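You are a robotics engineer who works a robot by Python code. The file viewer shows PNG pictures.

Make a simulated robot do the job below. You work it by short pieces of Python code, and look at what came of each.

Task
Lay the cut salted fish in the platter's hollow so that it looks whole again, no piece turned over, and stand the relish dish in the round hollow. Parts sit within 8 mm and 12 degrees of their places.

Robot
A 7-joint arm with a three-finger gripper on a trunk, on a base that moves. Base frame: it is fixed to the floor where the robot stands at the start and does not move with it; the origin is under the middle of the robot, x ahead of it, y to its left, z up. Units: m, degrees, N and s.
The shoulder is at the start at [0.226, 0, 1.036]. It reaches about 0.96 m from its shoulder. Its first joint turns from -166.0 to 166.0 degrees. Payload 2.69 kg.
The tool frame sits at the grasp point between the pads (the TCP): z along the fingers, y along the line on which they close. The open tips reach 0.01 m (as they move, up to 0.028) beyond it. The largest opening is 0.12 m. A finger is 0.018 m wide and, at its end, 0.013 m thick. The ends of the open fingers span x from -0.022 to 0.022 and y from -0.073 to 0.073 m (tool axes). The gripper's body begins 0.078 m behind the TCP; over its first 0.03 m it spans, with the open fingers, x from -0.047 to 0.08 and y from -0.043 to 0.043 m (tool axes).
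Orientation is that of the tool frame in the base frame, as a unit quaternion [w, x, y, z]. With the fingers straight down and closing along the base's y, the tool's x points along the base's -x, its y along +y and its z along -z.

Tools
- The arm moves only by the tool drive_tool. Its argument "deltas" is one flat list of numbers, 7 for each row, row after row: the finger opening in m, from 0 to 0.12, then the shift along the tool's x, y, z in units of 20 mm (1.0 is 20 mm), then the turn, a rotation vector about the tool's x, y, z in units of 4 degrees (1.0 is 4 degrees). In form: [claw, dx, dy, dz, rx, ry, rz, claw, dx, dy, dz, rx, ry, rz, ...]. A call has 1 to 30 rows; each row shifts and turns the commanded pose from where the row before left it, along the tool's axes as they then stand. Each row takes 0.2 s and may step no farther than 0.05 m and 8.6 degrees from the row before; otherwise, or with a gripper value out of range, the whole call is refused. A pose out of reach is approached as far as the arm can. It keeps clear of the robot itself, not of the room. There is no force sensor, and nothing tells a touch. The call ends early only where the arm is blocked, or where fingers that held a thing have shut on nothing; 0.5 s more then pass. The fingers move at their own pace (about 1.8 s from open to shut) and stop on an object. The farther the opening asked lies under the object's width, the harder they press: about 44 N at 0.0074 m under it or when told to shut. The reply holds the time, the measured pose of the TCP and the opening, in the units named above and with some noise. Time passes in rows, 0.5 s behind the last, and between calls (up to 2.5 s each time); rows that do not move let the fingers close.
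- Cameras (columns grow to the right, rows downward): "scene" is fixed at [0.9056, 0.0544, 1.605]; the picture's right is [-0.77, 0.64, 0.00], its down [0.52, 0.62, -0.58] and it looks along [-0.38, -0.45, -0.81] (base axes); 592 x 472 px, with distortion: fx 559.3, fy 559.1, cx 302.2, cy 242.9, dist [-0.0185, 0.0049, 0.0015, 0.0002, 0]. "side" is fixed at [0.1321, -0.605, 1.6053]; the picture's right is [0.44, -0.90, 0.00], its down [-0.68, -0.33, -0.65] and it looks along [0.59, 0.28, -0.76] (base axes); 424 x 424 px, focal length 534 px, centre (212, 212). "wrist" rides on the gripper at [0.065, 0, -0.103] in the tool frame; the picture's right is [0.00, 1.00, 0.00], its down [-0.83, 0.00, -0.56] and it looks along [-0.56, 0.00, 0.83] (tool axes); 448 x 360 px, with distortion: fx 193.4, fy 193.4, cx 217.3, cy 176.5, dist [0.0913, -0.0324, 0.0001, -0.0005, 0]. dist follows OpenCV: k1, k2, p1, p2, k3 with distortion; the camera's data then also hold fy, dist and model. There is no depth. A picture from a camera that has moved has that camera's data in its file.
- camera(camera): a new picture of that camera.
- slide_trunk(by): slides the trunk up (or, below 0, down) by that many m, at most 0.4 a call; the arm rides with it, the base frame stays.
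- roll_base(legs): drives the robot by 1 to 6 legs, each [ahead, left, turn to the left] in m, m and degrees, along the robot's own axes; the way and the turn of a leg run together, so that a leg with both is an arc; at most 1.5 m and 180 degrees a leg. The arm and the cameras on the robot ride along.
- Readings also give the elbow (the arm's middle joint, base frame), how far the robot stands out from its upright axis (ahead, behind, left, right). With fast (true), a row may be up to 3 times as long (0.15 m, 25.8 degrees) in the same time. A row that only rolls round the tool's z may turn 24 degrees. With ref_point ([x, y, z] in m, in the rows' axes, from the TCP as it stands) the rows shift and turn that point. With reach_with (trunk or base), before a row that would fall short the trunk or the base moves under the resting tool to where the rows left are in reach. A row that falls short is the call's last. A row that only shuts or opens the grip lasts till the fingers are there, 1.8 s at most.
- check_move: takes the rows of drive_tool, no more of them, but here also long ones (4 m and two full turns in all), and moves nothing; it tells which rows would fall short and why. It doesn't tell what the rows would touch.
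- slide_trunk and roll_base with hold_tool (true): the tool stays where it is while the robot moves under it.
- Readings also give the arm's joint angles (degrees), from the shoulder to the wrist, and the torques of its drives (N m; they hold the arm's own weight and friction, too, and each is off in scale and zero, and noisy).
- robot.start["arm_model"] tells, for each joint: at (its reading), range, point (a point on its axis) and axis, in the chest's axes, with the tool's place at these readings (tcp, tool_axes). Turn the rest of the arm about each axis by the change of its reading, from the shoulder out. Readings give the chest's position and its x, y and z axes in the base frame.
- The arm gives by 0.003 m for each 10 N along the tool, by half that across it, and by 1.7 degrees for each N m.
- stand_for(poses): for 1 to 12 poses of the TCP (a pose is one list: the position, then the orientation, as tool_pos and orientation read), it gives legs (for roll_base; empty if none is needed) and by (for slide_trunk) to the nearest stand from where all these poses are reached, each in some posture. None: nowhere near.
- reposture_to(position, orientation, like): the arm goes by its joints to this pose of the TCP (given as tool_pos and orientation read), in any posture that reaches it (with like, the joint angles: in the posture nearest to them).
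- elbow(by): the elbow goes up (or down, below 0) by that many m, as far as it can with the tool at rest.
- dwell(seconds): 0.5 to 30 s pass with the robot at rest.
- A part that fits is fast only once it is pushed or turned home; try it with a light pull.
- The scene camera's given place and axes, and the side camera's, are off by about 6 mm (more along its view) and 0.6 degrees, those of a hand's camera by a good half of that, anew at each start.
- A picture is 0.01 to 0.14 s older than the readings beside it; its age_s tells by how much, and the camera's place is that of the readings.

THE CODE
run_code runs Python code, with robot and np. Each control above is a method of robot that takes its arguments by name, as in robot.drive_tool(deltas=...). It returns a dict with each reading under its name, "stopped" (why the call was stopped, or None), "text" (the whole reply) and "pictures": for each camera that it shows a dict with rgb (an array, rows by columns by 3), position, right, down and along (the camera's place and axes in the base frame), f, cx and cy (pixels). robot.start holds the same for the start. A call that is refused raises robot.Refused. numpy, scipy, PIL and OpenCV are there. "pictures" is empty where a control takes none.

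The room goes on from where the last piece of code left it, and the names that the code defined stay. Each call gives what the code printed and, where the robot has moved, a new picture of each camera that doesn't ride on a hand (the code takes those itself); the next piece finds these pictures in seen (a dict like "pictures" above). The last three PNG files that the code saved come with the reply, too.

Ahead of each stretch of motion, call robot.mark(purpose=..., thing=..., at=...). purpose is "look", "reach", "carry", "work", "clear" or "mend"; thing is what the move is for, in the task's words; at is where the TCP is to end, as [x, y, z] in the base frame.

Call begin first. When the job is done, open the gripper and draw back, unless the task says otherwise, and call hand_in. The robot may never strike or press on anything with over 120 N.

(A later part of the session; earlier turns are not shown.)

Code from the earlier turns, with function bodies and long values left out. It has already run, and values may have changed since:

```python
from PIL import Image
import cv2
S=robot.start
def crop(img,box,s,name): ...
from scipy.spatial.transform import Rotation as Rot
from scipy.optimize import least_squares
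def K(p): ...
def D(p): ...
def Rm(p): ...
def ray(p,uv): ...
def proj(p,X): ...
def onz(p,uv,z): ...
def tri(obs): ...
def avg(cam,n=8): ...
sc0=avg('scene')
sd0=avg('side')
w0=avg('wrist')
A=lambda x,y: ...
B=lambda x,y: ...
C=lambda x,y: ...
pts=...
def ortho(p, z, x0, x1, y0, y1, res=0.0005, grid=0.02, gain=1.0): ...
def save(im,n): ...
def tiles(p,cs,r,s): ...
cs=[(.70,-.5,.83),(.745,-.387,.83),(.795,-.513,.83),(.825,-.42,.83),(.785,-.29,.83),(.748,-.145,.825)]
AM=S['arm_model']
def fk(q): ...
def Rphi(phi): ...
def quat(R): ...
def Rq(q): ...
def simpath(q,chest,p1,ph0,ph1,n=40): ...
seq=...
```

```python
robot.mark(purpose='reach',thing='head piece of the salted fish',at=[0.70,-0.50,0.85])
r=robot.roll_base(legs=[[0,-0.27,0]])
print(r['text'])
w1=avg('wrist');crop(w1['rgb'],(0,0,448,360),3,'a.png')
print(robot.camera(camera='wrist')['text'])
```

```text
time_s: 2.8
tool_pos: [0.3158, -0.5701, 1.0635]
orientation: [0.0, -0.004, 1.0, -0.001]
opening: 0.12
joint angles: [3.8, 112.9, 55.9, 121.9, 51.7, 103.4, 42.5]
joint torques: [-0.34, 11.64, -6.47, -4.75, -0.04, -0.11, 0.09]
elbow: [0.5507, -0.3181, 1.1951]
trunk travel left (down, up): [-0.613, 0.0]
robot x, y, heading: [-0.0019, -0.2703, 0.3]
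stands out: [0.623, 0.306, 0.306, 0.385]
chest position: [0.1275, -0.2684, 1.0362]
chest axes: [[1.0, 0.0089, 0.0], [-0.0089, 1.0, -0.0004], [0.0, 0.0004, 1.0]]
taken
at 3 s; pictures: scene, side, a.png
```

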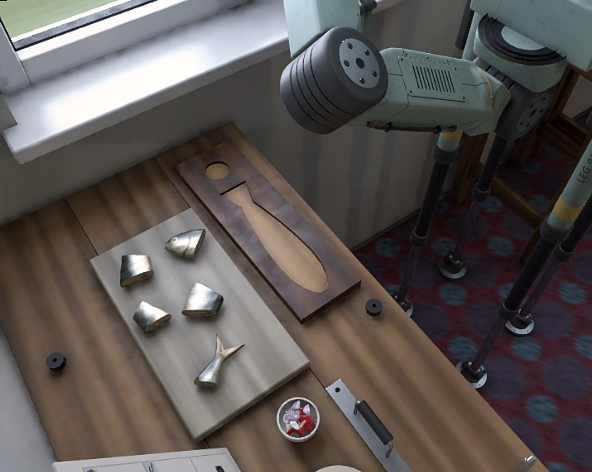

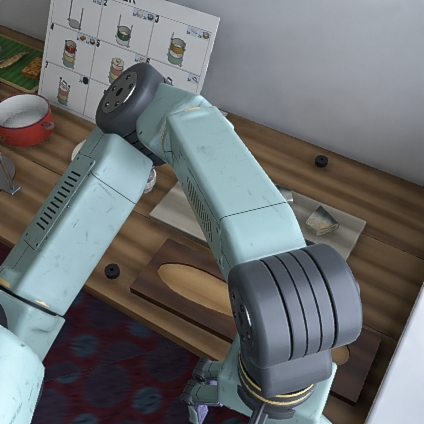

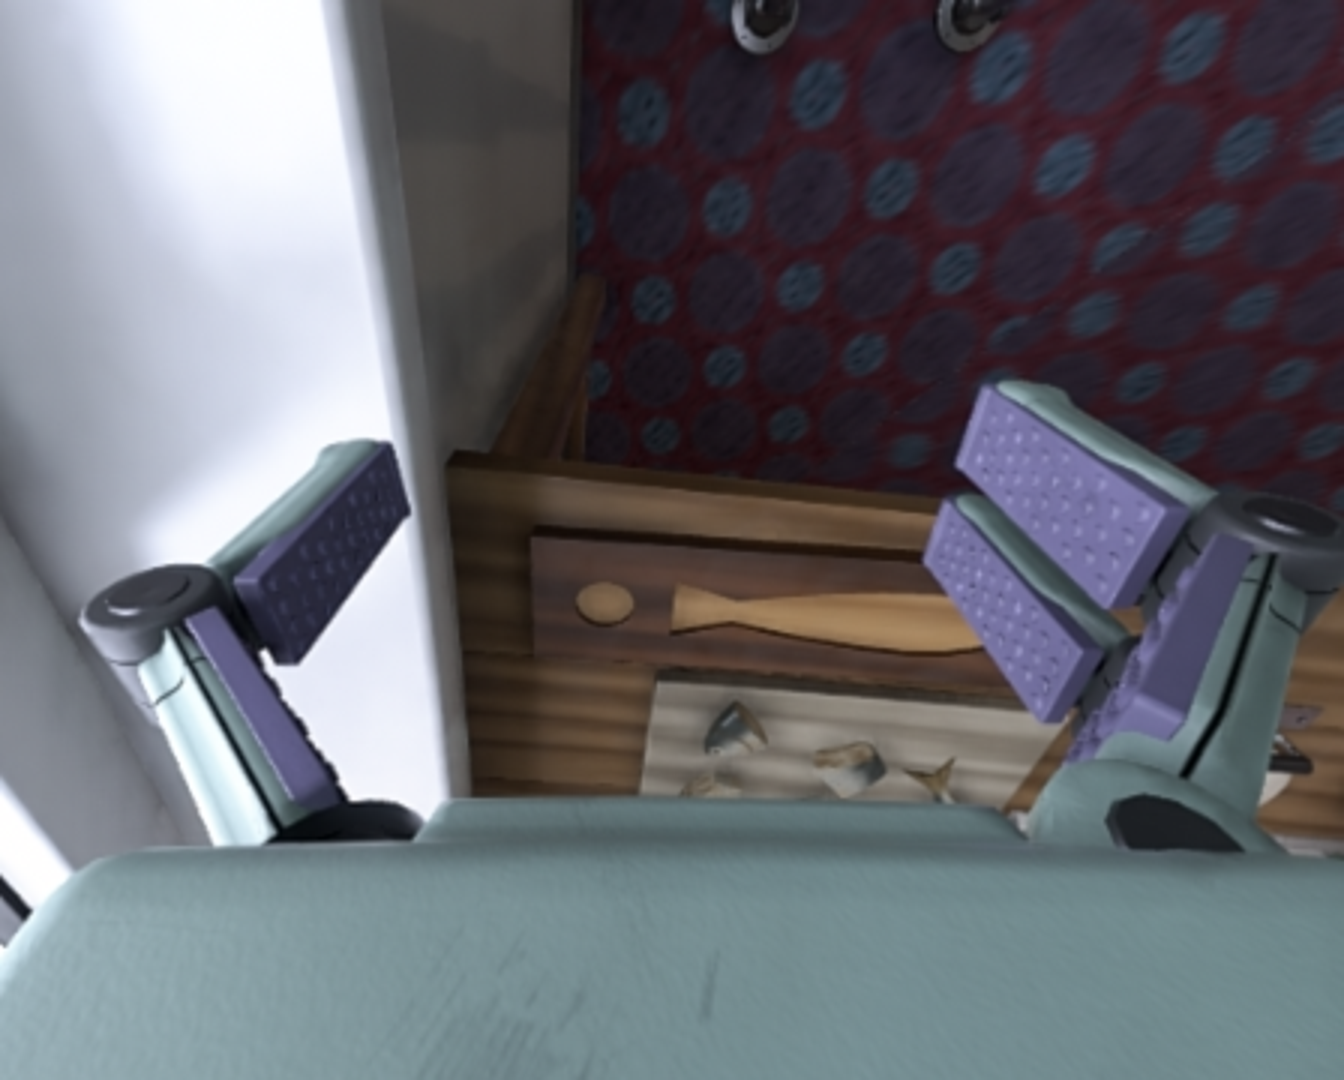

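```python
from scipy.spatial.transform import Slerp
from scipy.interpolate import PchipInterpolator
cmd={'p':np.array(r['tool_pos']),'R':Rq(r['orientation']),'phi':90.4,'o':0.12}
def rows_for(poses):
    p=cmd['p'].copy();R=cmd['R'].copy();rows=[]
    for P,Rn,o in poses:
        rows+= [float(o)]+list(R.T@(P-p)/0.02)+list(np.degrees(Rot.from_matrix(R.T@Rn).as_rotvec())/4)
        p=P;R=Rn
    return [float(x) for x in rows]
def plan(wps,v=0.035,w=8.0,ease=True):
    # wps: list of (pos,phi,opening); smooth path from cmd through them
    W=np.array([np.r_[cmd['p'],cmd['phi'],cmd['o']]]+[np.r_[p,f,o] for p,f,o in wps])
    d=np.maximum(np.maximum(np.linalg.norm(np.diff(W[:,:3],axis=0),axis=1)/v,abs(np.diff(W[:,3]))/w),1e-3)
    t=np.r_[0,np.cumsum(d)];f=PchipInterpolator(t,W);tt=np.linspace(0,t[-1],2000);F=f(tt)
    s=np.r_[0,np.cumsum(np.maximum(np.linalg.norm(np.diff(F[:,:3],axis=0),axis=1)/v,abs(np.diff(F[:,3]))/w)+1e-9)]
    n=max(1,int(np.ceil(s[-1])))
    st=np.ones(n)
    if ease and n>2:
        st=np.ones(n+1);st[0]=.55;st[-1]=.45
    u=np.cumsum(st)/st.sum()*s[-1]
    G=f(np.interp(u,s,tt))
    return [(g[:3],Rphi(g[3]),round(min(max(g[4],0),.12),4)) for g in G],G
log=[]
def go(wps,v=0.035,w=8.0,dry=False,o=None):
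    ps,G=plan(wps,v,w)
    if o is not None: ps=[(a,b,o) for a,b,c in ps]
    assert len(ps)<=30,len(ps)
    rows=rows_for(ps)
    if dry:
        print(len(ps),robot.check_move(deltas=rows)['text']);return
    r=robot.drive_tool(deltas=rows)
    cmd.update(p=ps[-1][0].copy(),R=ps[-1][1],phi=G[-1][3],o=ps[-1][2]);log.append((dict(cmd),r))
    report(r);return r
def report(r):
    print('t',r['time_s'],'stop',r['stopped'],'pos',r['tool_pos'],'err mm',((np.array(r['tool_pos'])-cmd['p'])*1000).round(1),'rot',np.degrees(Rot.from_matrix(Rq(r['orientation'])@cmd['R'].T).as_rotvec()).round(2),'open',r['opening'],'\n q',r['joint angles'],'tq',r['joint torques'],'elbow',r['elbow'],'chest',r['chest position'])
go([((.57,-.52,.98),180,.12),((.70,-.5,.85),241,.09)],dry=True)
r=go([((.57,-.52,.98),180,.12)])
print(r['text'],r['pictures'].keys())
w2=avg('wrist');crop(w2['rgb'],(0,0,448,360),3,'a.png')
print([robot.camera(camera='wrist')['pictures']['wrist']['position'] for _ in range(4)])
print(robot.camera(camera='wrist').keys())
```

```text
20 every row is in reach
t 5.7 stop None pos [0.5699, -0.5207, 0.9821] err mm [-0.1 -0.7  2.1] rot [0.   0.16 0.32] open 0.12 
 q [-24.1, 111.8, 76.3, 111.7, 64.6, 93.8, -1.0] tq [0.48, 14.7, -8.44, -3.4, -0.05, -0.15, 0.07] elbow [0.5451, -0.1621, 1.1768] chest [0.1279, -0.2686, 1.0365]
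time_s: 5.7
tool_pos: [0.5699, -0.5207, 0.9821]
orientation: [0.001, 0.709, -0.705, -0.001]
opening: 0.12
joint angles: [-24.1, 111.8, 76.3, 111.7, 64.6, 93.8, -1.0]
joint torques: [0.48, 14.7, -8.44, -3.4, -0.05, -0.15, 0.07]
elbow: [0.5451, -0.1621, 1.1768]
joints allow a turn about the tool's z of: [180.0, -170.0]
trunk travel left (down, up): [-0.613, 0.0]
robot x, y, heading: [-0.0019, -0.2706, 0.3]
stands out: [0.648, 0.306, 0.306, 0.342]
chest position: [0.1279, -0.2686, 1.0365]
chest axes: [[1.0, 0.0089, 0.0], [-0.0089, 1.0, 0.0], [0.0, 0.0, 1.0]] dict_keys([])
[array([ 0.571 , -0.5853,  1.084 ]), array([ 0.571 , -0.5853,  1.084 ]), array([ 0.571 , -0.5853,  1.084 ]), array([ 0.571 , -0.5853,  1.084 ])]
dict_keys(['stopped', 'text', 'taken', 'pictures'])
at 6 s; pictures: scene, side, a.png
```

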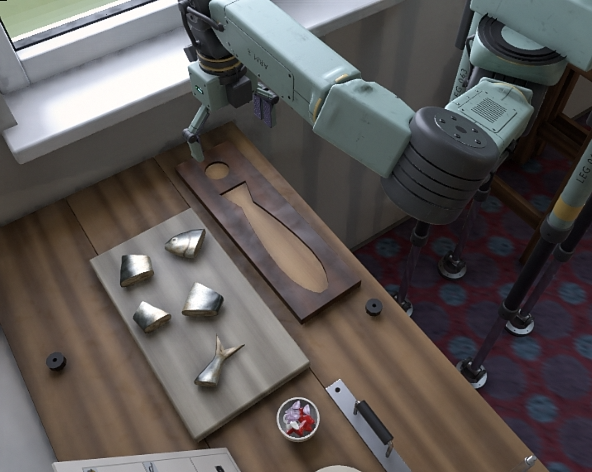

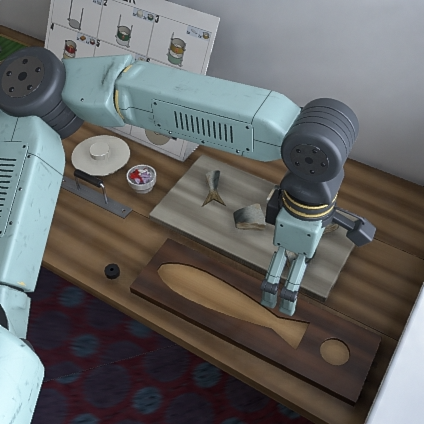

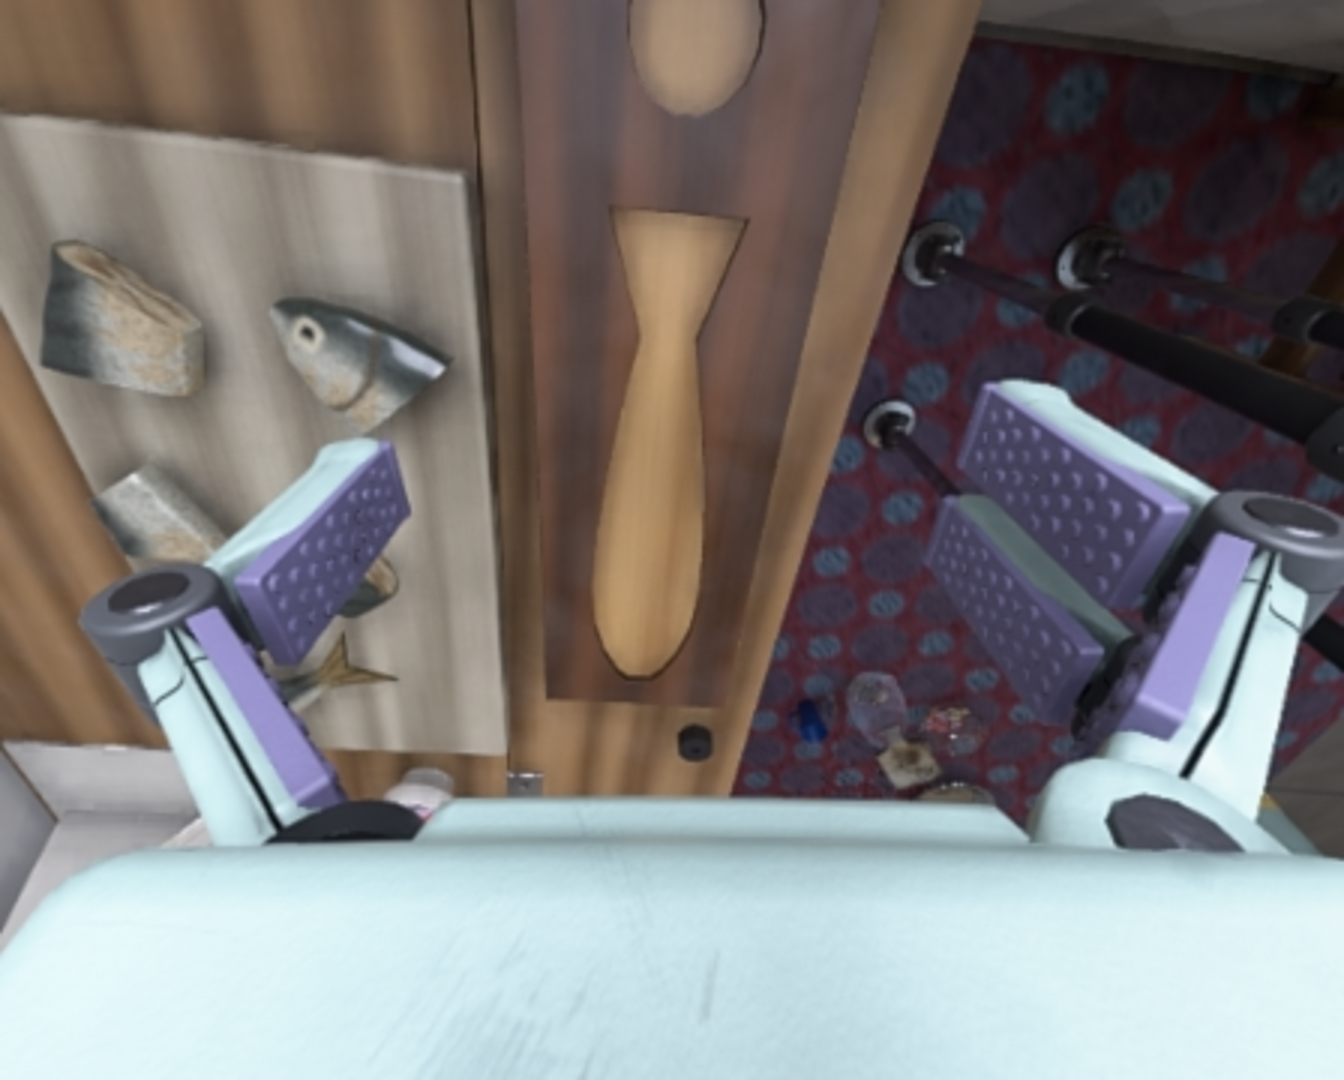

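```python
def camtool(w,p,R):
    return (R.T@(w['position']-p)).round(4),(Rm(w)@R).round(4).tolist()
print(camtool(w0,np.array(S['tool_pos']),Rq(S['orientation'])))
print(camtool(w1,np.array([0.3158, -0.5701, 1.0635]),Rq([0.0, -0.004, 1.0, -0.001])))
print(camtool(w2,np.array(r['tool_pos']),Rq(r['orientation'])),camtool(w2,cmd['p'],cmd['R']))
sc2=avg('scene');sd2=avg('side');r2=r
r=go([((.67,-.503,.925),228,.085)])
w3=avg('wrist');sc3=avg('scene');sd3=avg('side');r3=r;crop(w3['rgb'],(0,0,448,360),3,'a.png')
print(camtool(w3,np.array(r['tool_pos']),Rq(r['orientation'])),camtool(w3,cmd['p'],cmd['R']))
```

```text
(array([ 0.0657, -0.0025, -0.1043]), [[0.0029, 1.0, -0.0017], [-0.8317, 0.0014, -0.5553], [-0.5552, 0.003, 0.8317]])
(array([ 0.0652, -0.0014, -0.1045]), [[0.005, 1.0, -0.0014], [-0.8311, 0.0034, -0.5561], [-0.556, 0.0039, 0.8311]])
(array([ 0.0646, -0.0004, -0.1019]), [[0.0037, 0.9999, 0.0006], [-0.8309, 0.0035, -0.5563], [-0.5562, 0.0015, 0.831]]) (array([ 0.0653, -0.001 , -0.104 ]), [[0.0094, 0.9999, -0.0022], [-0.8309, 0.0066, -0.5563], [-0.5562, 0.007, 0.831]])
t 7.8 stop None pos [0.6685, -0.5044, 0.9249] err mm [-1.5 -1.4 -0.1] rot [ 0.21 -0.08  0.06] open 0.085 
 q [-23.5, 110.1, 88.3, 100.3, 70.1, 88.2, -34.3] tq [-0.53, 17.94, -9.3, -2.77, 0.03, -0.2, 0.1] elbow [0.548, -0.1633, 1.1604] chest [0.1279, -0.2687, 1.0366]
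(array([ 0.0635,  0.0007, -0.103 ]), [[0.005, 1.0, 0.0003], [-0.8315, 0.0043, -0.5555], [-0.5556, 0.0026, 0.8315]]) (array([ 0.0634,  0.003 , -0.1028]), [[0.0059, 1.0, 0.004], [-0.8307, 0.0072, -0.5567], [-0.5568, 0.0001, 0.8307]])
at 8 s; pictures: scene, side, a.png
```

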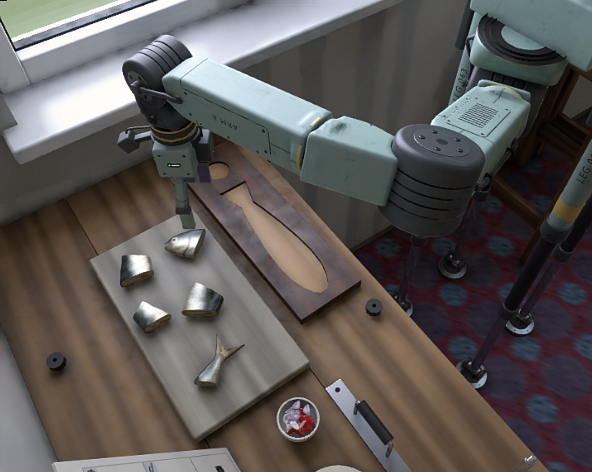

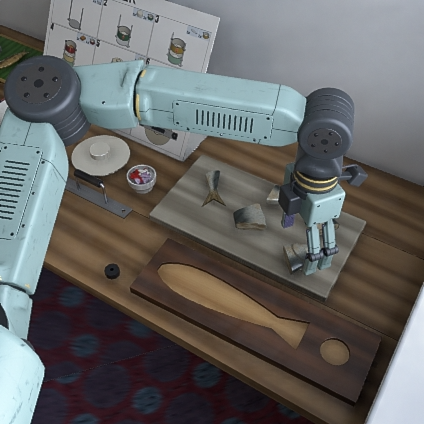

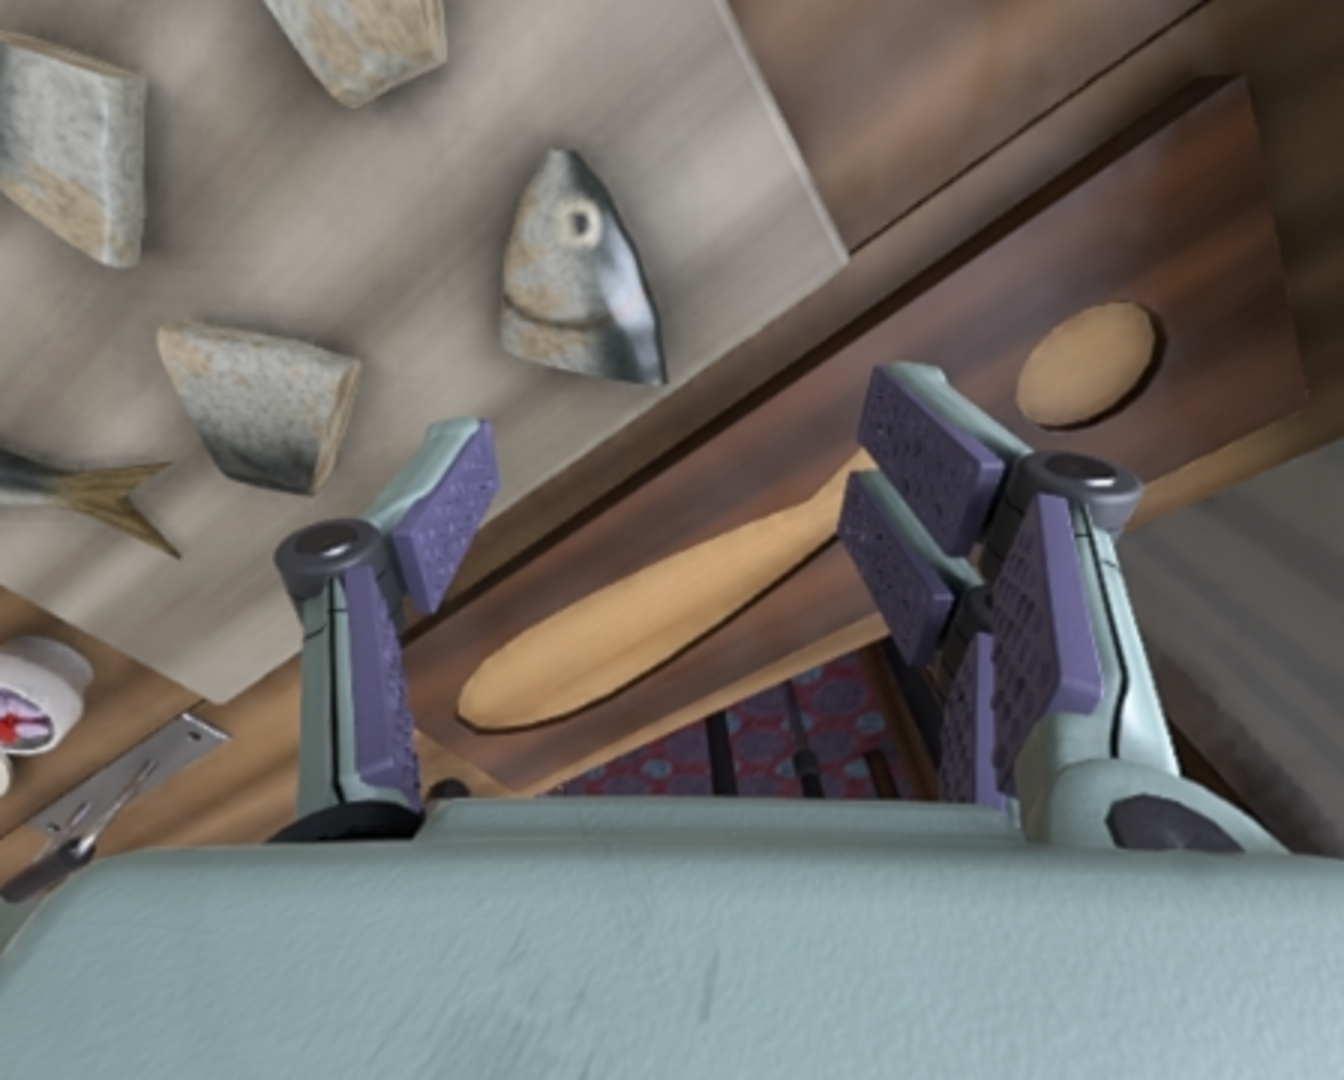

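```python
E=lambda x,y:np.array([(x+.5)/3-.5,(y+.5)/3-.5])
V={'sc':sc0,'sd':sd0,'w0':w0,'w1':w1,'w2':w2,'w3':w3}
obs={}
for k,(a,b,c) in pts.items():
    obs[k]={'sc':a,'sd':b}
    if c is not None: obs[k]['w0']=c
obs['hole']={'sc':A(1031,1039),'sd':B(94,280),'w0':np.array([250+160.5/6-.5,170+374.5/6-.5])}
obs['neck near']={'sc':A(693,282),'sd':B(688,753)};obs['neck far']={'sc':A(646,309),'sd':B(714,707)}
del obs['pl near -y']['sc']
for v,d in {'w2':{'board near -y':(465,174),'board near +y':(505,754),'pl far +y':(546,698),'pl near +y':(743,708),'tail far':(610,206),'tail near':(749,218),'eye':(305,332),'knob':(695,746),'tip1':(343,633),'tip2':(398,680),'neck far':(639,338),'neck near':(698,340),'hole':(524,785)},
 'w3':{'board near -y':(846,260),'board near +y':(221,704),'pl far -y':(1243,75),'pl near -y':(1308,401),'pl near +y':(512,790),'eye':(580,224),'tip1':(175,463),'tip2':(180,559),'round':(1092,367),'hole':(193,736)},
 'w1':{'board near -y':(657,679),'pl near -y':(532,537),'tail near':(674,583),'tail far':(671,633),'round':(605,604),'tip1':(905,770),'tip2':(954,758)}}.items():
    for k,uv in d.items(): obs[k][v]=E(*uv)
def corr(p,x):
    q=dict(p);R=Rm(p);U,_,Vt=np.linalg.svd(R);R=U@Vt
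    q['position']=p['position']+R.T@x[:3];R2=Rot.from_rotvec(x[3:6]).as_matrix().T@R
    q['right'],q['down'],q['along']=R2;return q
def bundle():
    names=list(obs);X0=np.array([tri([(V[v],uv) for v,uv in obs[k].items()])[0] for k in names])
    def f(x):
        cams={v:corr(p,x[0:6] if v=='sc' else x[6:12] if v=='sd' else x[12:18]) for v,p in V.items()}
        X=x[18:].reshape(-1,3);e=[]
        for k,P in zip(names,X):
            for v,uv in obs[k].items(): e+=list((proj(cams[v],P)[0]-uv)/.4)
        sg=np.r_[[.004,.004,.007],[.007]*3,[.004,.004,.007],[.007]*3,[.0025,.0025,.004],[.004]*3]
        return np.r_[e,x[:18]/sg]
    s=least_squares(f,np.r_[np.zeros(18),X0.ravel()],loss='soft_l1',x_scale=.001)
    sd=np.sqrt(np.diag(np.linalg.inv(s.jac.T@s.jac)))
    print('rms px',np.sqrt(np.mean(s.fun[:-18]**2))*.4);print((s.x[:18]*1000).round(1).reshape(3,6),(sd[:18]*1000).round(1))
    X=dict(zip(names,s.x[18:].reshape(-1,3)))
    for i,k in enumerate(names): print(k,(X[k]*1000).round(1),(sd[18+3*i:21+3*i]*1000).round(1))
    return s.x[:18].reshape(3,6),X
CAL,XP=bundle()
for v in V:
    c=corr(V[v],CAL[0 if v=='sc' else 1 if v=='sd' else 2]);e=np.array([proj(c,XP[k])[0]-obs[k][v] for k in obs if v in obs[k]]);print(v,e.mean(0).round(2),e.std(0).round(2))
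```

```text
rms px 0.6047916081941099
[[ 0.1 -0.4  4.  -5.5 -1.6 10.1]
 [ 0.4  0.7  3.6 -3.7 -1.6  2. ]
 [-2.1  1.8  0.5 -1.1 -5.8 -1.8]] [3.  3.2 3.4 3.4 3.1 3.3 3.  3.3 3.  3.5 3.  2.7 0.9 1.9 2.6 2.  1.9 2.2]
board near -y [ 647.5 -567.8  815.1] [0.7 0.7 3.3]
board far -y [ 842.4 -585.   815.4] [1.2 1.2 3.5]
board near +y [ 679.  -203.6  815.5] [0.8 0.8 3.3]
board far+y [ 873.  -221.4  814. ] [1.1 1.1 3.6]
pl near +y [ 520.9 -256.6  814.9] [0.8 0.7 3.3]
pl far +y [ 643.5 -264.4  815.7] [0.7 0.7 3.3]
pl near -y [ 494.8 -663.4  814.8] [0.9 0.8 3.3]
pl far -y [ 615.2 -671.1  815.7] [0.9 0.9 3.4]
tail near [ 535.4 -555.1  817.6] [0.7 0.6 3.4]
tail far [ 590.9 -558.8  816.6] [0.7 0.6 3.4]
eye [ 714.2 -513.1  836.9] [0.8 0.7 3.4]
knob [ 538.1 -209.3  813.8] [1.1 0.8 3.5]
dish [ 750.6 -145.2  830.3] [1.  0.9 3.4]
tip1 [ 759.6 -329.5  819.3] [0.8 0.9 3.3]
tip2 [ 736.6 -287.9  820.2] [0.8 0.9 3.3]
round [ 559.6 -611.8  816.8] [0.7 0.7 3.3]
hole [ 673.6 -146.7  804.1] [0.8 0.8 3.3]
neck near [ 553.1 -507.3  816.8] [0.7 0.6 3.4]
neck far [ 578.9 -508.4  816.4] [0.8 0.6 3.4]
sc [-0.02 -0.02] [0.3  0.25]
sd [0.01 0.04] [0.24 0.35]
w0 [-0.11  0.24] [0.24 0.29]
w1 [-0.12 -0.17] [0.46 0.34]
w2 [-0.15  0.01] [1.65 0.3 ]
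w3 [-0.02 -0.08] [0.83 0.23]
at 8 s; pictures: none, as the robot has not moved
```

```python
def zoom(p,box,s,gain=1):
    im=cv2.resize(p['rgb'][box[1]:box[3],box[0]:box[2]],None,fx=s,fy=s,interpolation=cv2.INTER_CUBIC)
    return np.clip(im*float(gain),0,255).astype(np.uint8)
save(np.hstack([zoom(w1,(70,120,150,250),8,1.3),zoom(w1,(300,120,405,250),8,1.3)]),'a.png')
save(np.hstack([zoom(w3,(110,110,190,240),8,1.4),zoom(w3,(270,110,350,240),8,1.4)]),'b.png')
c=corr(w2,CAL[2])
for k in obs:
    if 'w2' in obs[k]: print(k,(proj(c,XP[k])[0]-obs[k]['w2']).round(1))
c=corr(w3,CAL[2])
for k in obs:
    if 'w3' in obs[k]: print('w3',k,(proj(c,XP[k])[0]-obs[k]['w3']).round(1))
```

```text
board near -y [-0.8  0.2]
board near +y [0.5 0. ]
pl near +y [-5.7 -0.7]
pl far +y [ 0.6 -0. ]
tail near [-0.   0.1]
tail far [-0. -0.]
eye [0.8 0.2]
knob [0.9 0.5]
tip1 [ 0.5 -0.4]
tip2 [ 0.2 -0. ]
hole [0.3 0.3]
neck near [-0.   0.3]
neck far [ 0.7 -0.1]
w3 board near -y [ 0.5 -0.2]
w3 board near +y [ 0.  -0.4]
w3 pl near +y [ 1.8 -0. ]
w3 pl near -y [-0.2  0.1]
w3 pl far -y [0. 0.]
w3 eye [-0.3 -0.3]
w3 tip1 [-1.7  0.3]
w3 tip2 [-0.4 -0.5]
w3 round [-0.1  0.2]
w3 hole [ 0.  -0.1]
at 8 s; pictures: a.png, b.png
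```

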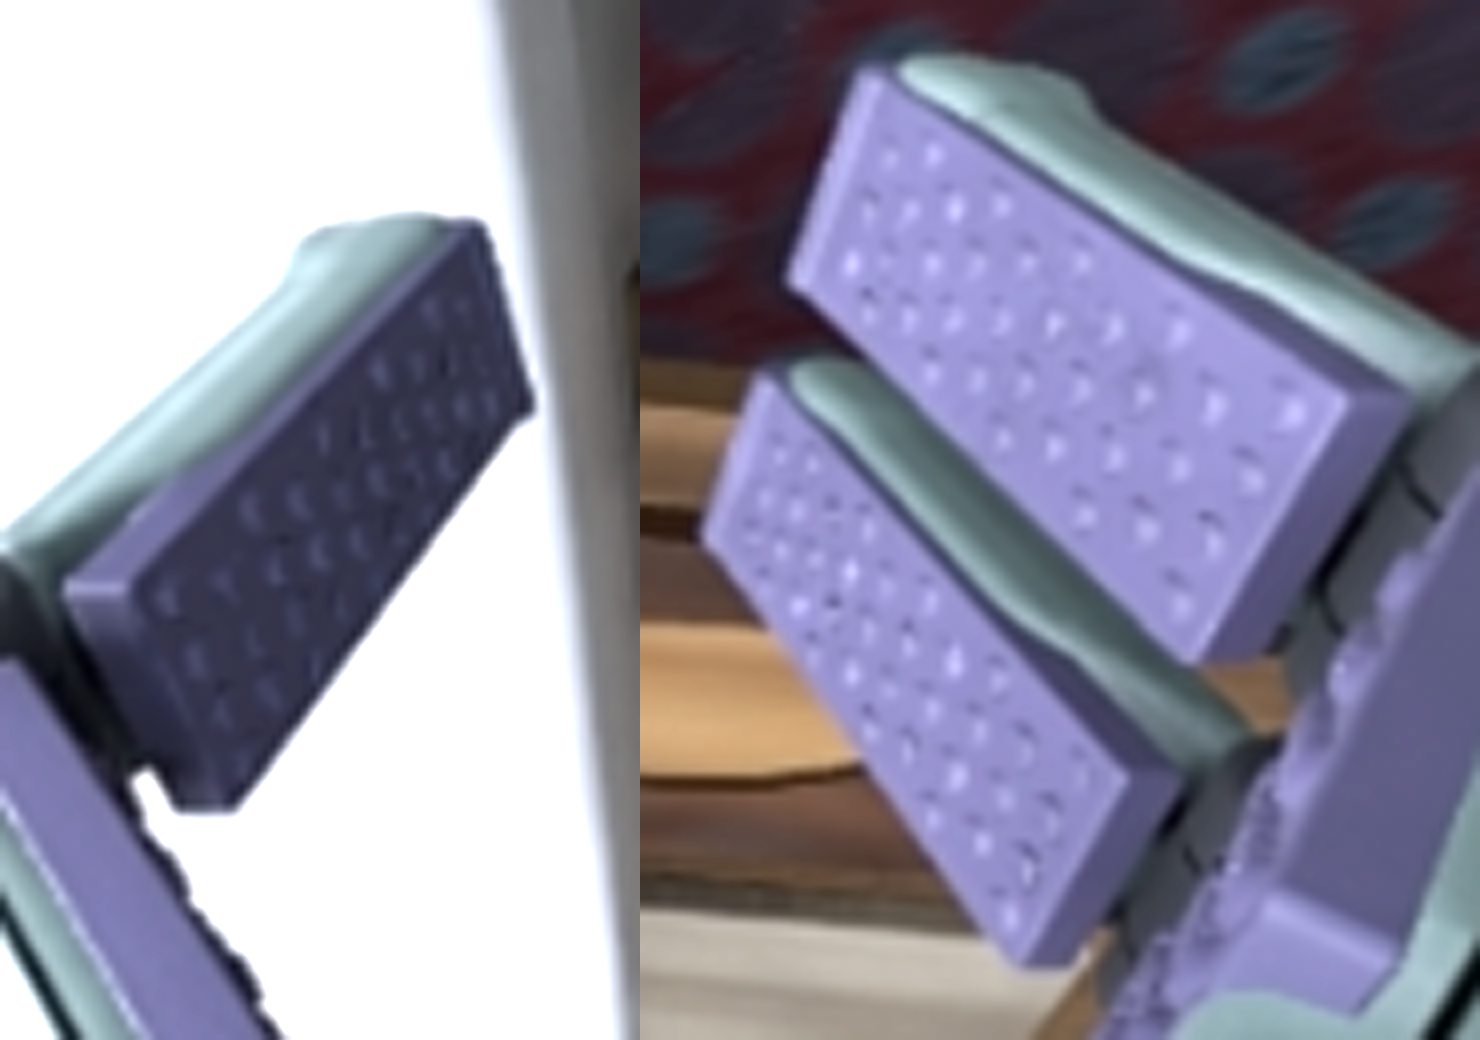

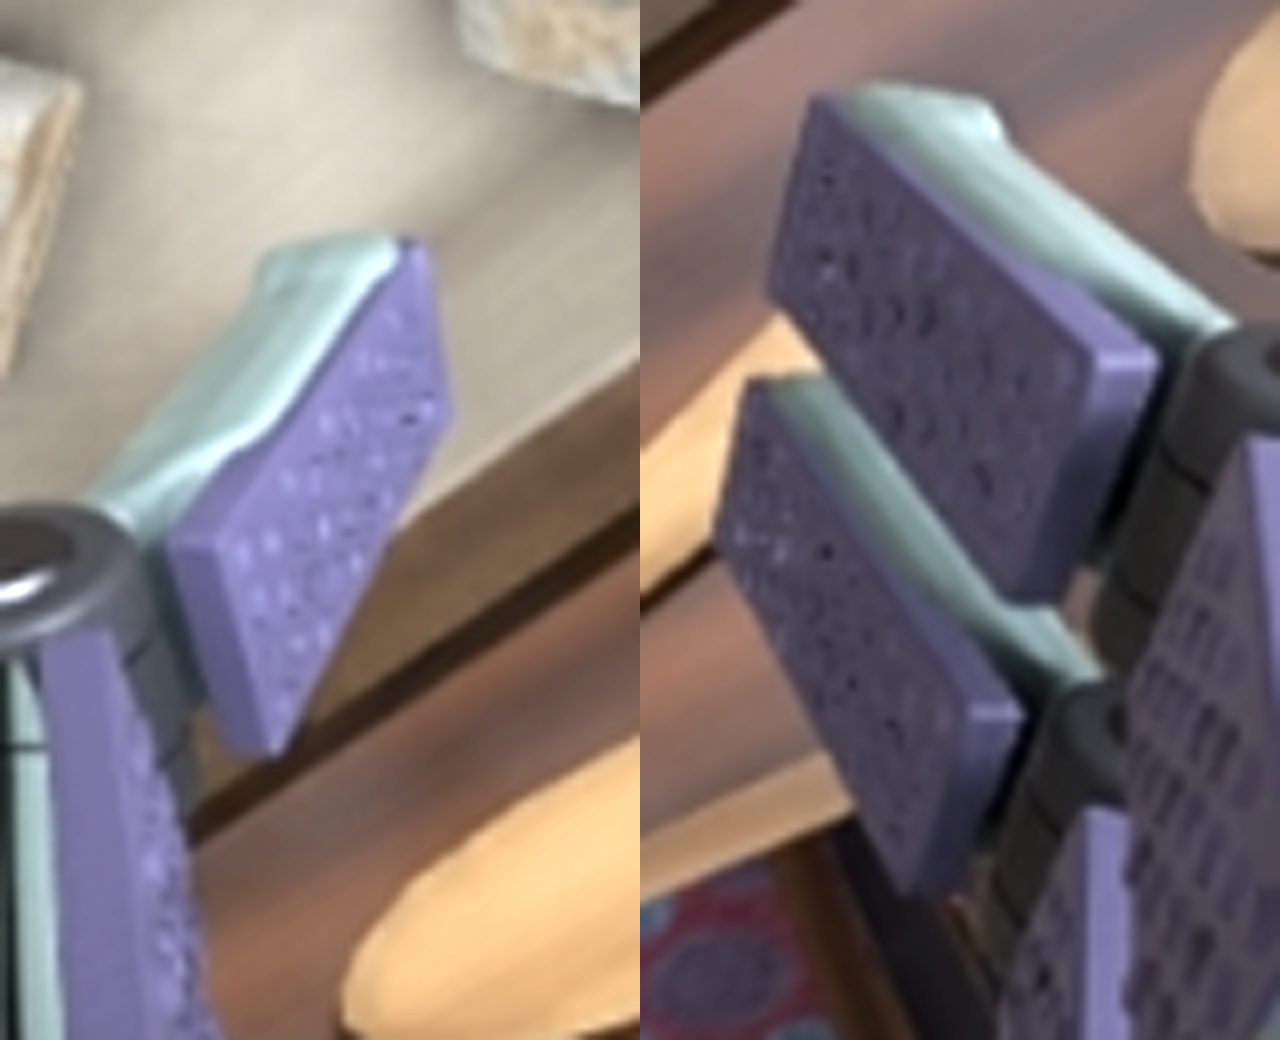

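```python
del obs['pl near +y']['w2'];del obs['pl near +y']['w3'];del obs['tip1']['w3']
WT=dict(w1);WT['position']=np.array([0.0649,-0.0003,-0.1032]);Rn=np.array([[0.004,1,-0.0005],[-0.8313,0.003,-0.5558],[-0.5558,0.003,0.8313]]);U,_,Vt=np.linalg.svd(Rn);Rn=U@Vt;WT['right'],WT['down'],WT['along']=Rn
def toolpose(w):
    U,_,Vt=np.linalg.svd(Rm(w));R=(U@Vt).T@Rn
    return w['position']-R@WT['position'],R
Z=lambda o,x,y,s=8:np.array([o[0]+(x+.5)/s-.5,o[1]+(y+.5)/s-.5])
F12=[Z((70,120),*a) for a in [(484,222),(535,410)]]+[Z((220,120),*a) for a in [(865,67),(787,284),(757,375),(699,540)]]
B12=[Z((70,120),*a) for a in [(128,595),(237,812)]]+[Z((220,120),*a) for a in [(1345,398),(1185,662),(1127,777),(1012,966)]]
F85=[Z((110,110),*a) for a in [(428,237),(455,420)]]+[Z((190,110),*a) for a in [(815,95),(769,298),(750,383),(715,545)]]
B85=[Z((110,110),*a) for a in [(215,547),(280,757)]]+[Z((190,110),*a) for a in [(1095,360),(1010,603),(975,712),(900,892)]]
def pads(h,z,hw=.009,c=.013): return np.array([[hw,-h,z],[-hw,-h,z],[c+hw,h,z],[c-hw,h,z],[-c+hw,h,z],[-c-hw,h,z]])
def fres(cw,y):
    c=corr(WT,cw);zt,L,z85,hw,cc,dh,dhb=y
    e=np.r_[(proj(c,pads(.06+dh,zt,hw,cc))-F12).ravel(),(proj(c,pads(.06+dhb,zt-L,hw,cc))-B12).ravel(),(proj(c,pads(.0425+dh,z85,hw,cc))-F85).ravel(),(proj(c,pads(.0425+dhb,z85-L,hw,cc))-B85).ravel()]/.4
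    return np.r_[e,(zt-.0098)/.0006,(hw-.009)/.0004,(cc+hw-.022)/.0004,dh/.0004,dhb/.001]
y0=np.array([.01,.035,.02,.009,.013,0,0])
def bundle():
    names=list(obs);X0=np.array([tri([(V[v],uv) for v,uv in obs[k].items()])[0] for k in names])
    def f(x):
        cams={v:corr(p,x[0:6] if v=='sc' else x[6:12] if v=='sd' else x[12:18]) for v,p in V.items()}
        X=x[25:].reshape(-1,3);e=[]
        for k,P in zip(names,X):
            for v,uv in obs[k].items(): e+=list((proj(cams[v],P)[0]-uv)/.4)
        sg=np.r_[[.004,.004,.007],[.007]*3,[.004,.004,.007],[.007]*3,[.0025,.0025,.004],[.004]*3]
        return np.r_[e,fres(x[12:18],x[18:25]),x[:18]/sg]
    s=least_squares(f,np.r_[np.zeros(18),y0,X0.ravel()],loss='soft_l1',x_scale=.001)
    sd=np.sqrt(np.diag(np.linalg.inv(s.jac.T@s.jac)))
    print('rms px',np.sqrt(np.mean(s.fun[:-18]**2))*.4);print((s.x[:18]*1000).round(1).reshape(3,6),(sd[:25]*1000).round(1));print('finger',(s.x[18:25]*1000).round(1),(fres(s.x[12:18],s.x[18:25])*.4).round(1))
    X=dict(zip(names,s.x[25:].reshape(-1,3)))
    for i,k in enumerate(names): print(k,(X[k]*1000).round(1),(sd[25+3*i:28+3*i]*1000).round(1))
    return s.x[:18].reshape(3,6),X
CAL,XP=bundle()
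for w,rr in [(w2,r2),(w3,r3)]:
    p,R=toolpose(w);a,b,_=fk(rr['joint angles']);print(p.round(4),rr['tool_pos'],(np.array(rr['chest axes']).T@a+rr['chest position']).round(4),R.round(4))
```

```text
rms px 0.3516416012540013
[[ 1.  -1.   4.1 -6.3 -3.4  8.5]
 [ 1.9  3.7  3.9  1.  -3.2 -0.5]
 [-4.9  1.4 -0.7 -5.  -0.6 -2.4]] [3.2 3.2 2.5 3.3 3.3 2.7 3.1 3.8 1.9 3.9 3.1 2.3 0.1 0.4 0.9 1.6 0.7 1.1
 0.6 0.3 0.6 0.1 0.1 0.3 0.4]
finger [ 9.8 46.1 22.2  8.8 13.2  0.6  2.5] [ 0.1  0.2  0.2  0.  -0.   0.3  0.4 -0.4  0.2 -0.2  0.4 -0.   0.1 -0.8
 -0.1  0.3  0.  -0.3  0.2  0.2 -0.6 -0.3 -0.   0.2 -0.5  0.9 -0.1  0.1
 -0.3  0.3 -0.4 -0.3 -0.5  0.  -0.6 -0.4  0.6 -0.6 -0.3 -0.3  0.5  0.
 -0.3  0.6 -0.7  0.1  0.6  0.7 -0.  -0.2 -0.   0.6  1. ]
board near -y [ 648.8 -567.4  816.3] [0.6 0.5 1.2]
board far -y [ 843.7 -583.8  817. ] [0.9 1.  1.6]
board near +y [ 679.5 -203.3  817.1] [0.6 0.7 1.2]
board far+y [ 873.4 -220.5  816.4] [1.  0.9 1.8]
pl near +y [ 521.9 -257.3  814.9] [0.7 0.7 1.4]
pl far +y [ 644.4 -264.1  817.3] [0.7 0.7 1.3]
pl near -y [ 496.  -663.2  816.1] [0.6 0.5 1. ]
pl far -y [ 616.8 -670.4  816.6] [0.5 0.7 1.1]
tail near [ 537.  -555.1  818.2] [0.4 0.5 1.3]
tail far [ 592.5 -558.7  817.4] [0.4 0.5 1.3]
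eye [ 715.8 -512.2  837.9] [0.5 0.5 1.4]
knob [ 539.  -209.4  815.6] [0.9 0.7 1.5]
dish [ 751.  -144.7  832.6] [0.8 0.8 1.6]
tip1 [ 760.6 -328.4  821.7] [0.7 0.7 1.3]
tip2 [ 737.3 -287.4  821.8] [0.7 0.8 1.3]
round [ 560.9 -611.3  817.8] [0.5 0.5 1. ]
hole [ 674.  -146.6  805.8] [0.6 0.7 1.2]
neck near [ 554.6 -507.2  817.6] [0.5 0.5 1.4]
neck far [ 580.3 -508.3  817.2] [0.7 0.5 1.4]
[ 0.5702 -0.5203  0.9808] [0.5699, -0.5207, 0.9821] [ 0.5709 -0.5196  0.9817] [[ 5.3e-03 -1.0e+00 -1.5e-03]
 [-1.0e+00 -5.3e-03  6.0e-04]
 [-6.0e-04  1.5e-03 -1.0e+00]]
[ 0.6668 -0.5042  0.9247] [0.6685, -0.5044, 0.9249] [ 0.6691 -0.5038  0.9257] [[ 0.7444 -0.6677  0.0023]
 [-0.6677 -0.7444  0.0042]
 [-0.0011 -0.0046 -1.    ]]
at 8 s; pictures: none, as the robot has not moved
```

```python
def fuse(w,r,c=None):
    p,R=toolpose(w);P=[p,np.array(r['tool_pos'])];Rs=[R,Rq(r['orientation'])]
    if c is not None: P.append(c['p']);Rs.append(c['R'])
    return np.mean(P,0),Rot.from_matrix(Rs).mean().as_matrix()
def wcam(w,p,R):
    c=corr(WT,CAL[2]);q=dict(w);q['position']=p+R@c['position']
    for k in ['right','down','along']: q[k]=R@c[k]
    q['tp']=p;q['tR']=R
    return q
SC=lambda p:corr(p,CAL[0]);SD=lambda p:corr(p,CAL[1])
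W2=wcam(w2,*fuse(w2,r2,log[0][0]));W3=wcam(w3,*fuse(w3,r3,log[1][0]))
def orthof(p,z,o,ang,s0,s1,t0,t1,res=0.0002,grid=.01,gain=1.,polys=()):
    # fish frame: s backward from origin (picture right), t toward the back of the fish (picture up); ang = heading
    a=np.radians(ang);hs=-np.array([np.cos(a),np.sin(a)]);ht=np.array([np.sin(a),-np.cos(a)])
    Sg,T=np.meshgrid(np.arange(s0,s1-1e-9,res),np.arange(t1,t0+1e-9,-res))
    P=np.array(o[:2])+Sg.reshape(-1,1)*hs+T.reshape(-1,1)*ht
    uv=proj(p,np.c_[P,np.full(len(P),z)]).reshape(Sg.shape+(2,)).astype(np.float32)
    im=np.clip(cv2.remap(p['rgb'],uv[...,0],uv[...,1],cv2.INTER_CUBIC)*float(gain),0,255).astype(np.uint8);ov=im.copy()
    for s in np.arange(np.ceil(s0/grid)*grid,s1,grid): c=int(round((s-s0)/res));cv2.line(ov,(c,0),(c,9999),(0,255,255),1)
    for t in np.arange(np.ceil(t0/grid)*grid,t1,grid): c=int(round((t1-t)/res));cv2.line(ov,(0,c),(9999,c),(0,255,255),1)
    im=cv2.addWeighted(im,.82,ov,.18,0)
    for s in np.arange(np.ceil(s0/grid)*grid,s1,grid): cv2.putText(im,'%.0f'%(s*1000),(int((s-s0)/res)+1,11),0,.38,(255,255,0),1)
    for t in np.arange(np.ceil(t0/grid)*grid,t1,grid): cv2.putText(im,'%.0f'%(t*1000),(0,int((t1-t)/res)-2),0,.38,(255,255,0),1)
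    for pl in polys:
        q=np.c_[(pl[:,0]-s0)/res,(t1-pl[:,1])/res];cv2.polylines(im,[np.round(q*16).astype(np.int32)],True,(255,0,0),1,cv2.LINE_AA,4)
    return im
HO=np.array([.5815,-.2825]);HA=86.5
save(np.vstack([orthof(p,.8172,HO,HA,-.02,.36,-.042,.042,.00025,gain=1.3) for p in [SC(sc0),SD(sd0),W2,W3]]),'a.png')
save(np.vstack([np.hstack([orthof(p,.8275,(.735,-.519),-38,-.02,.08,-.045,.045,.00015,gain=1.2) for p in ps]) for ps in [[SC(sc0),SD(sd0)],[W2,W3]]]),'b.png')
```

```text
at 8 s; pictures: a.png, b.png
```

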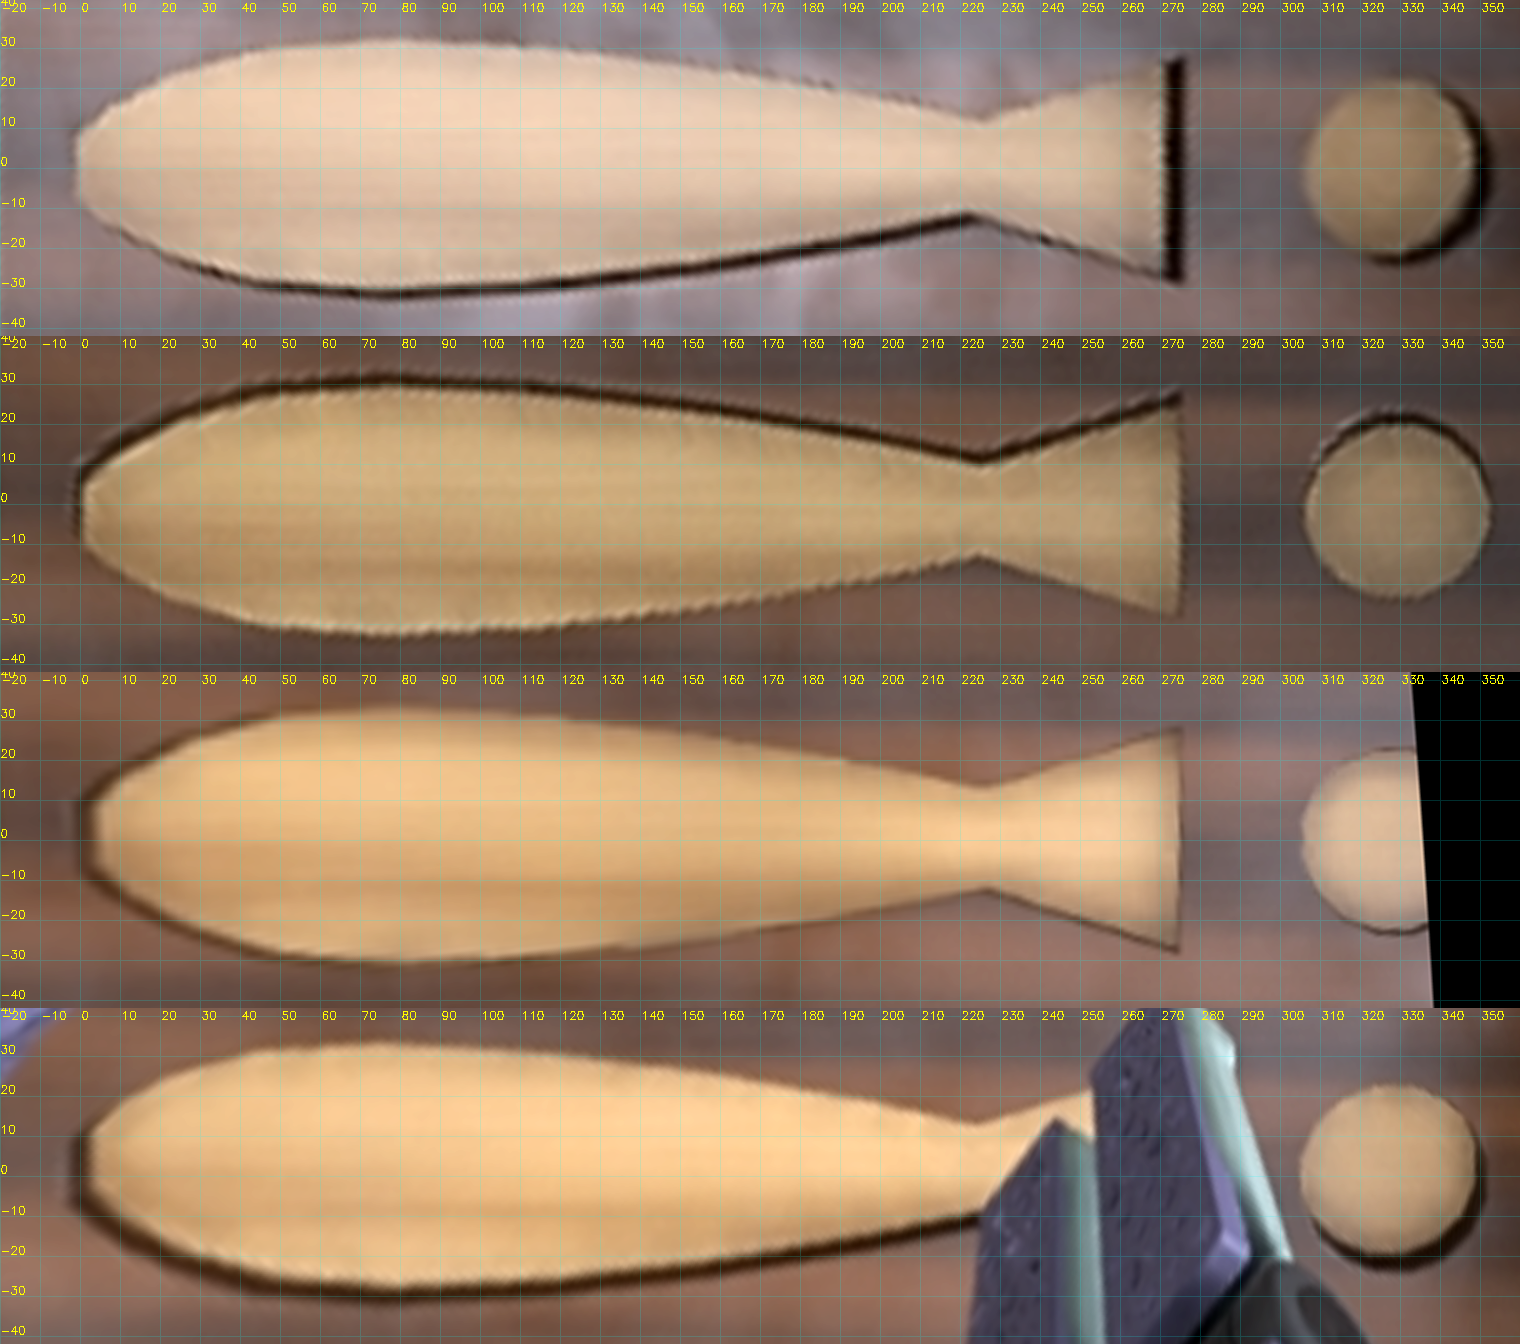

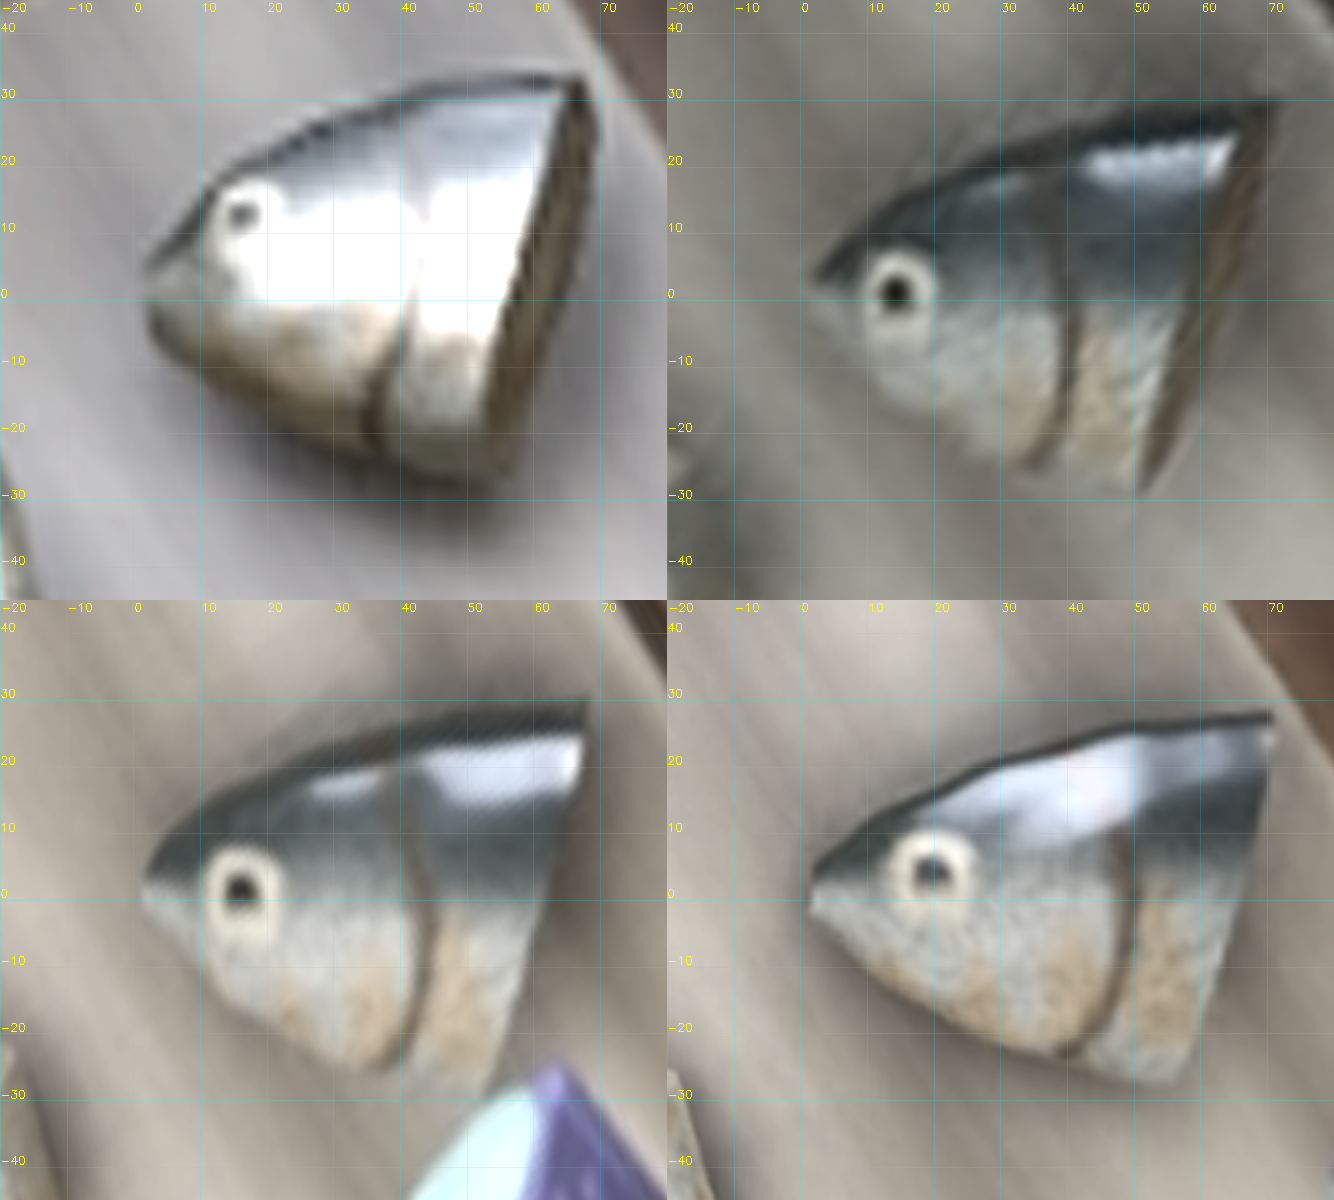

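```python
def four(o,ang,z=.8285,ps=None,s=(-.045,.045),t=(-.04,.04),res=.0002):
    return np.hstack([orthof(p,z,o,ang,*s,*t,res,gain=1.2) for p in (ps or [SC(sc0),SD(sd0),W2,W3])])
save(np.vstack([four((.748,-.384),-143),four((.797,-.510),65)]),'a.png')
save(np.vstack([four((.828,-.418),101),four((.792,-.283),29)]),'b.png')
```

```text
at 8 s; pictures: a.png, b.png
```

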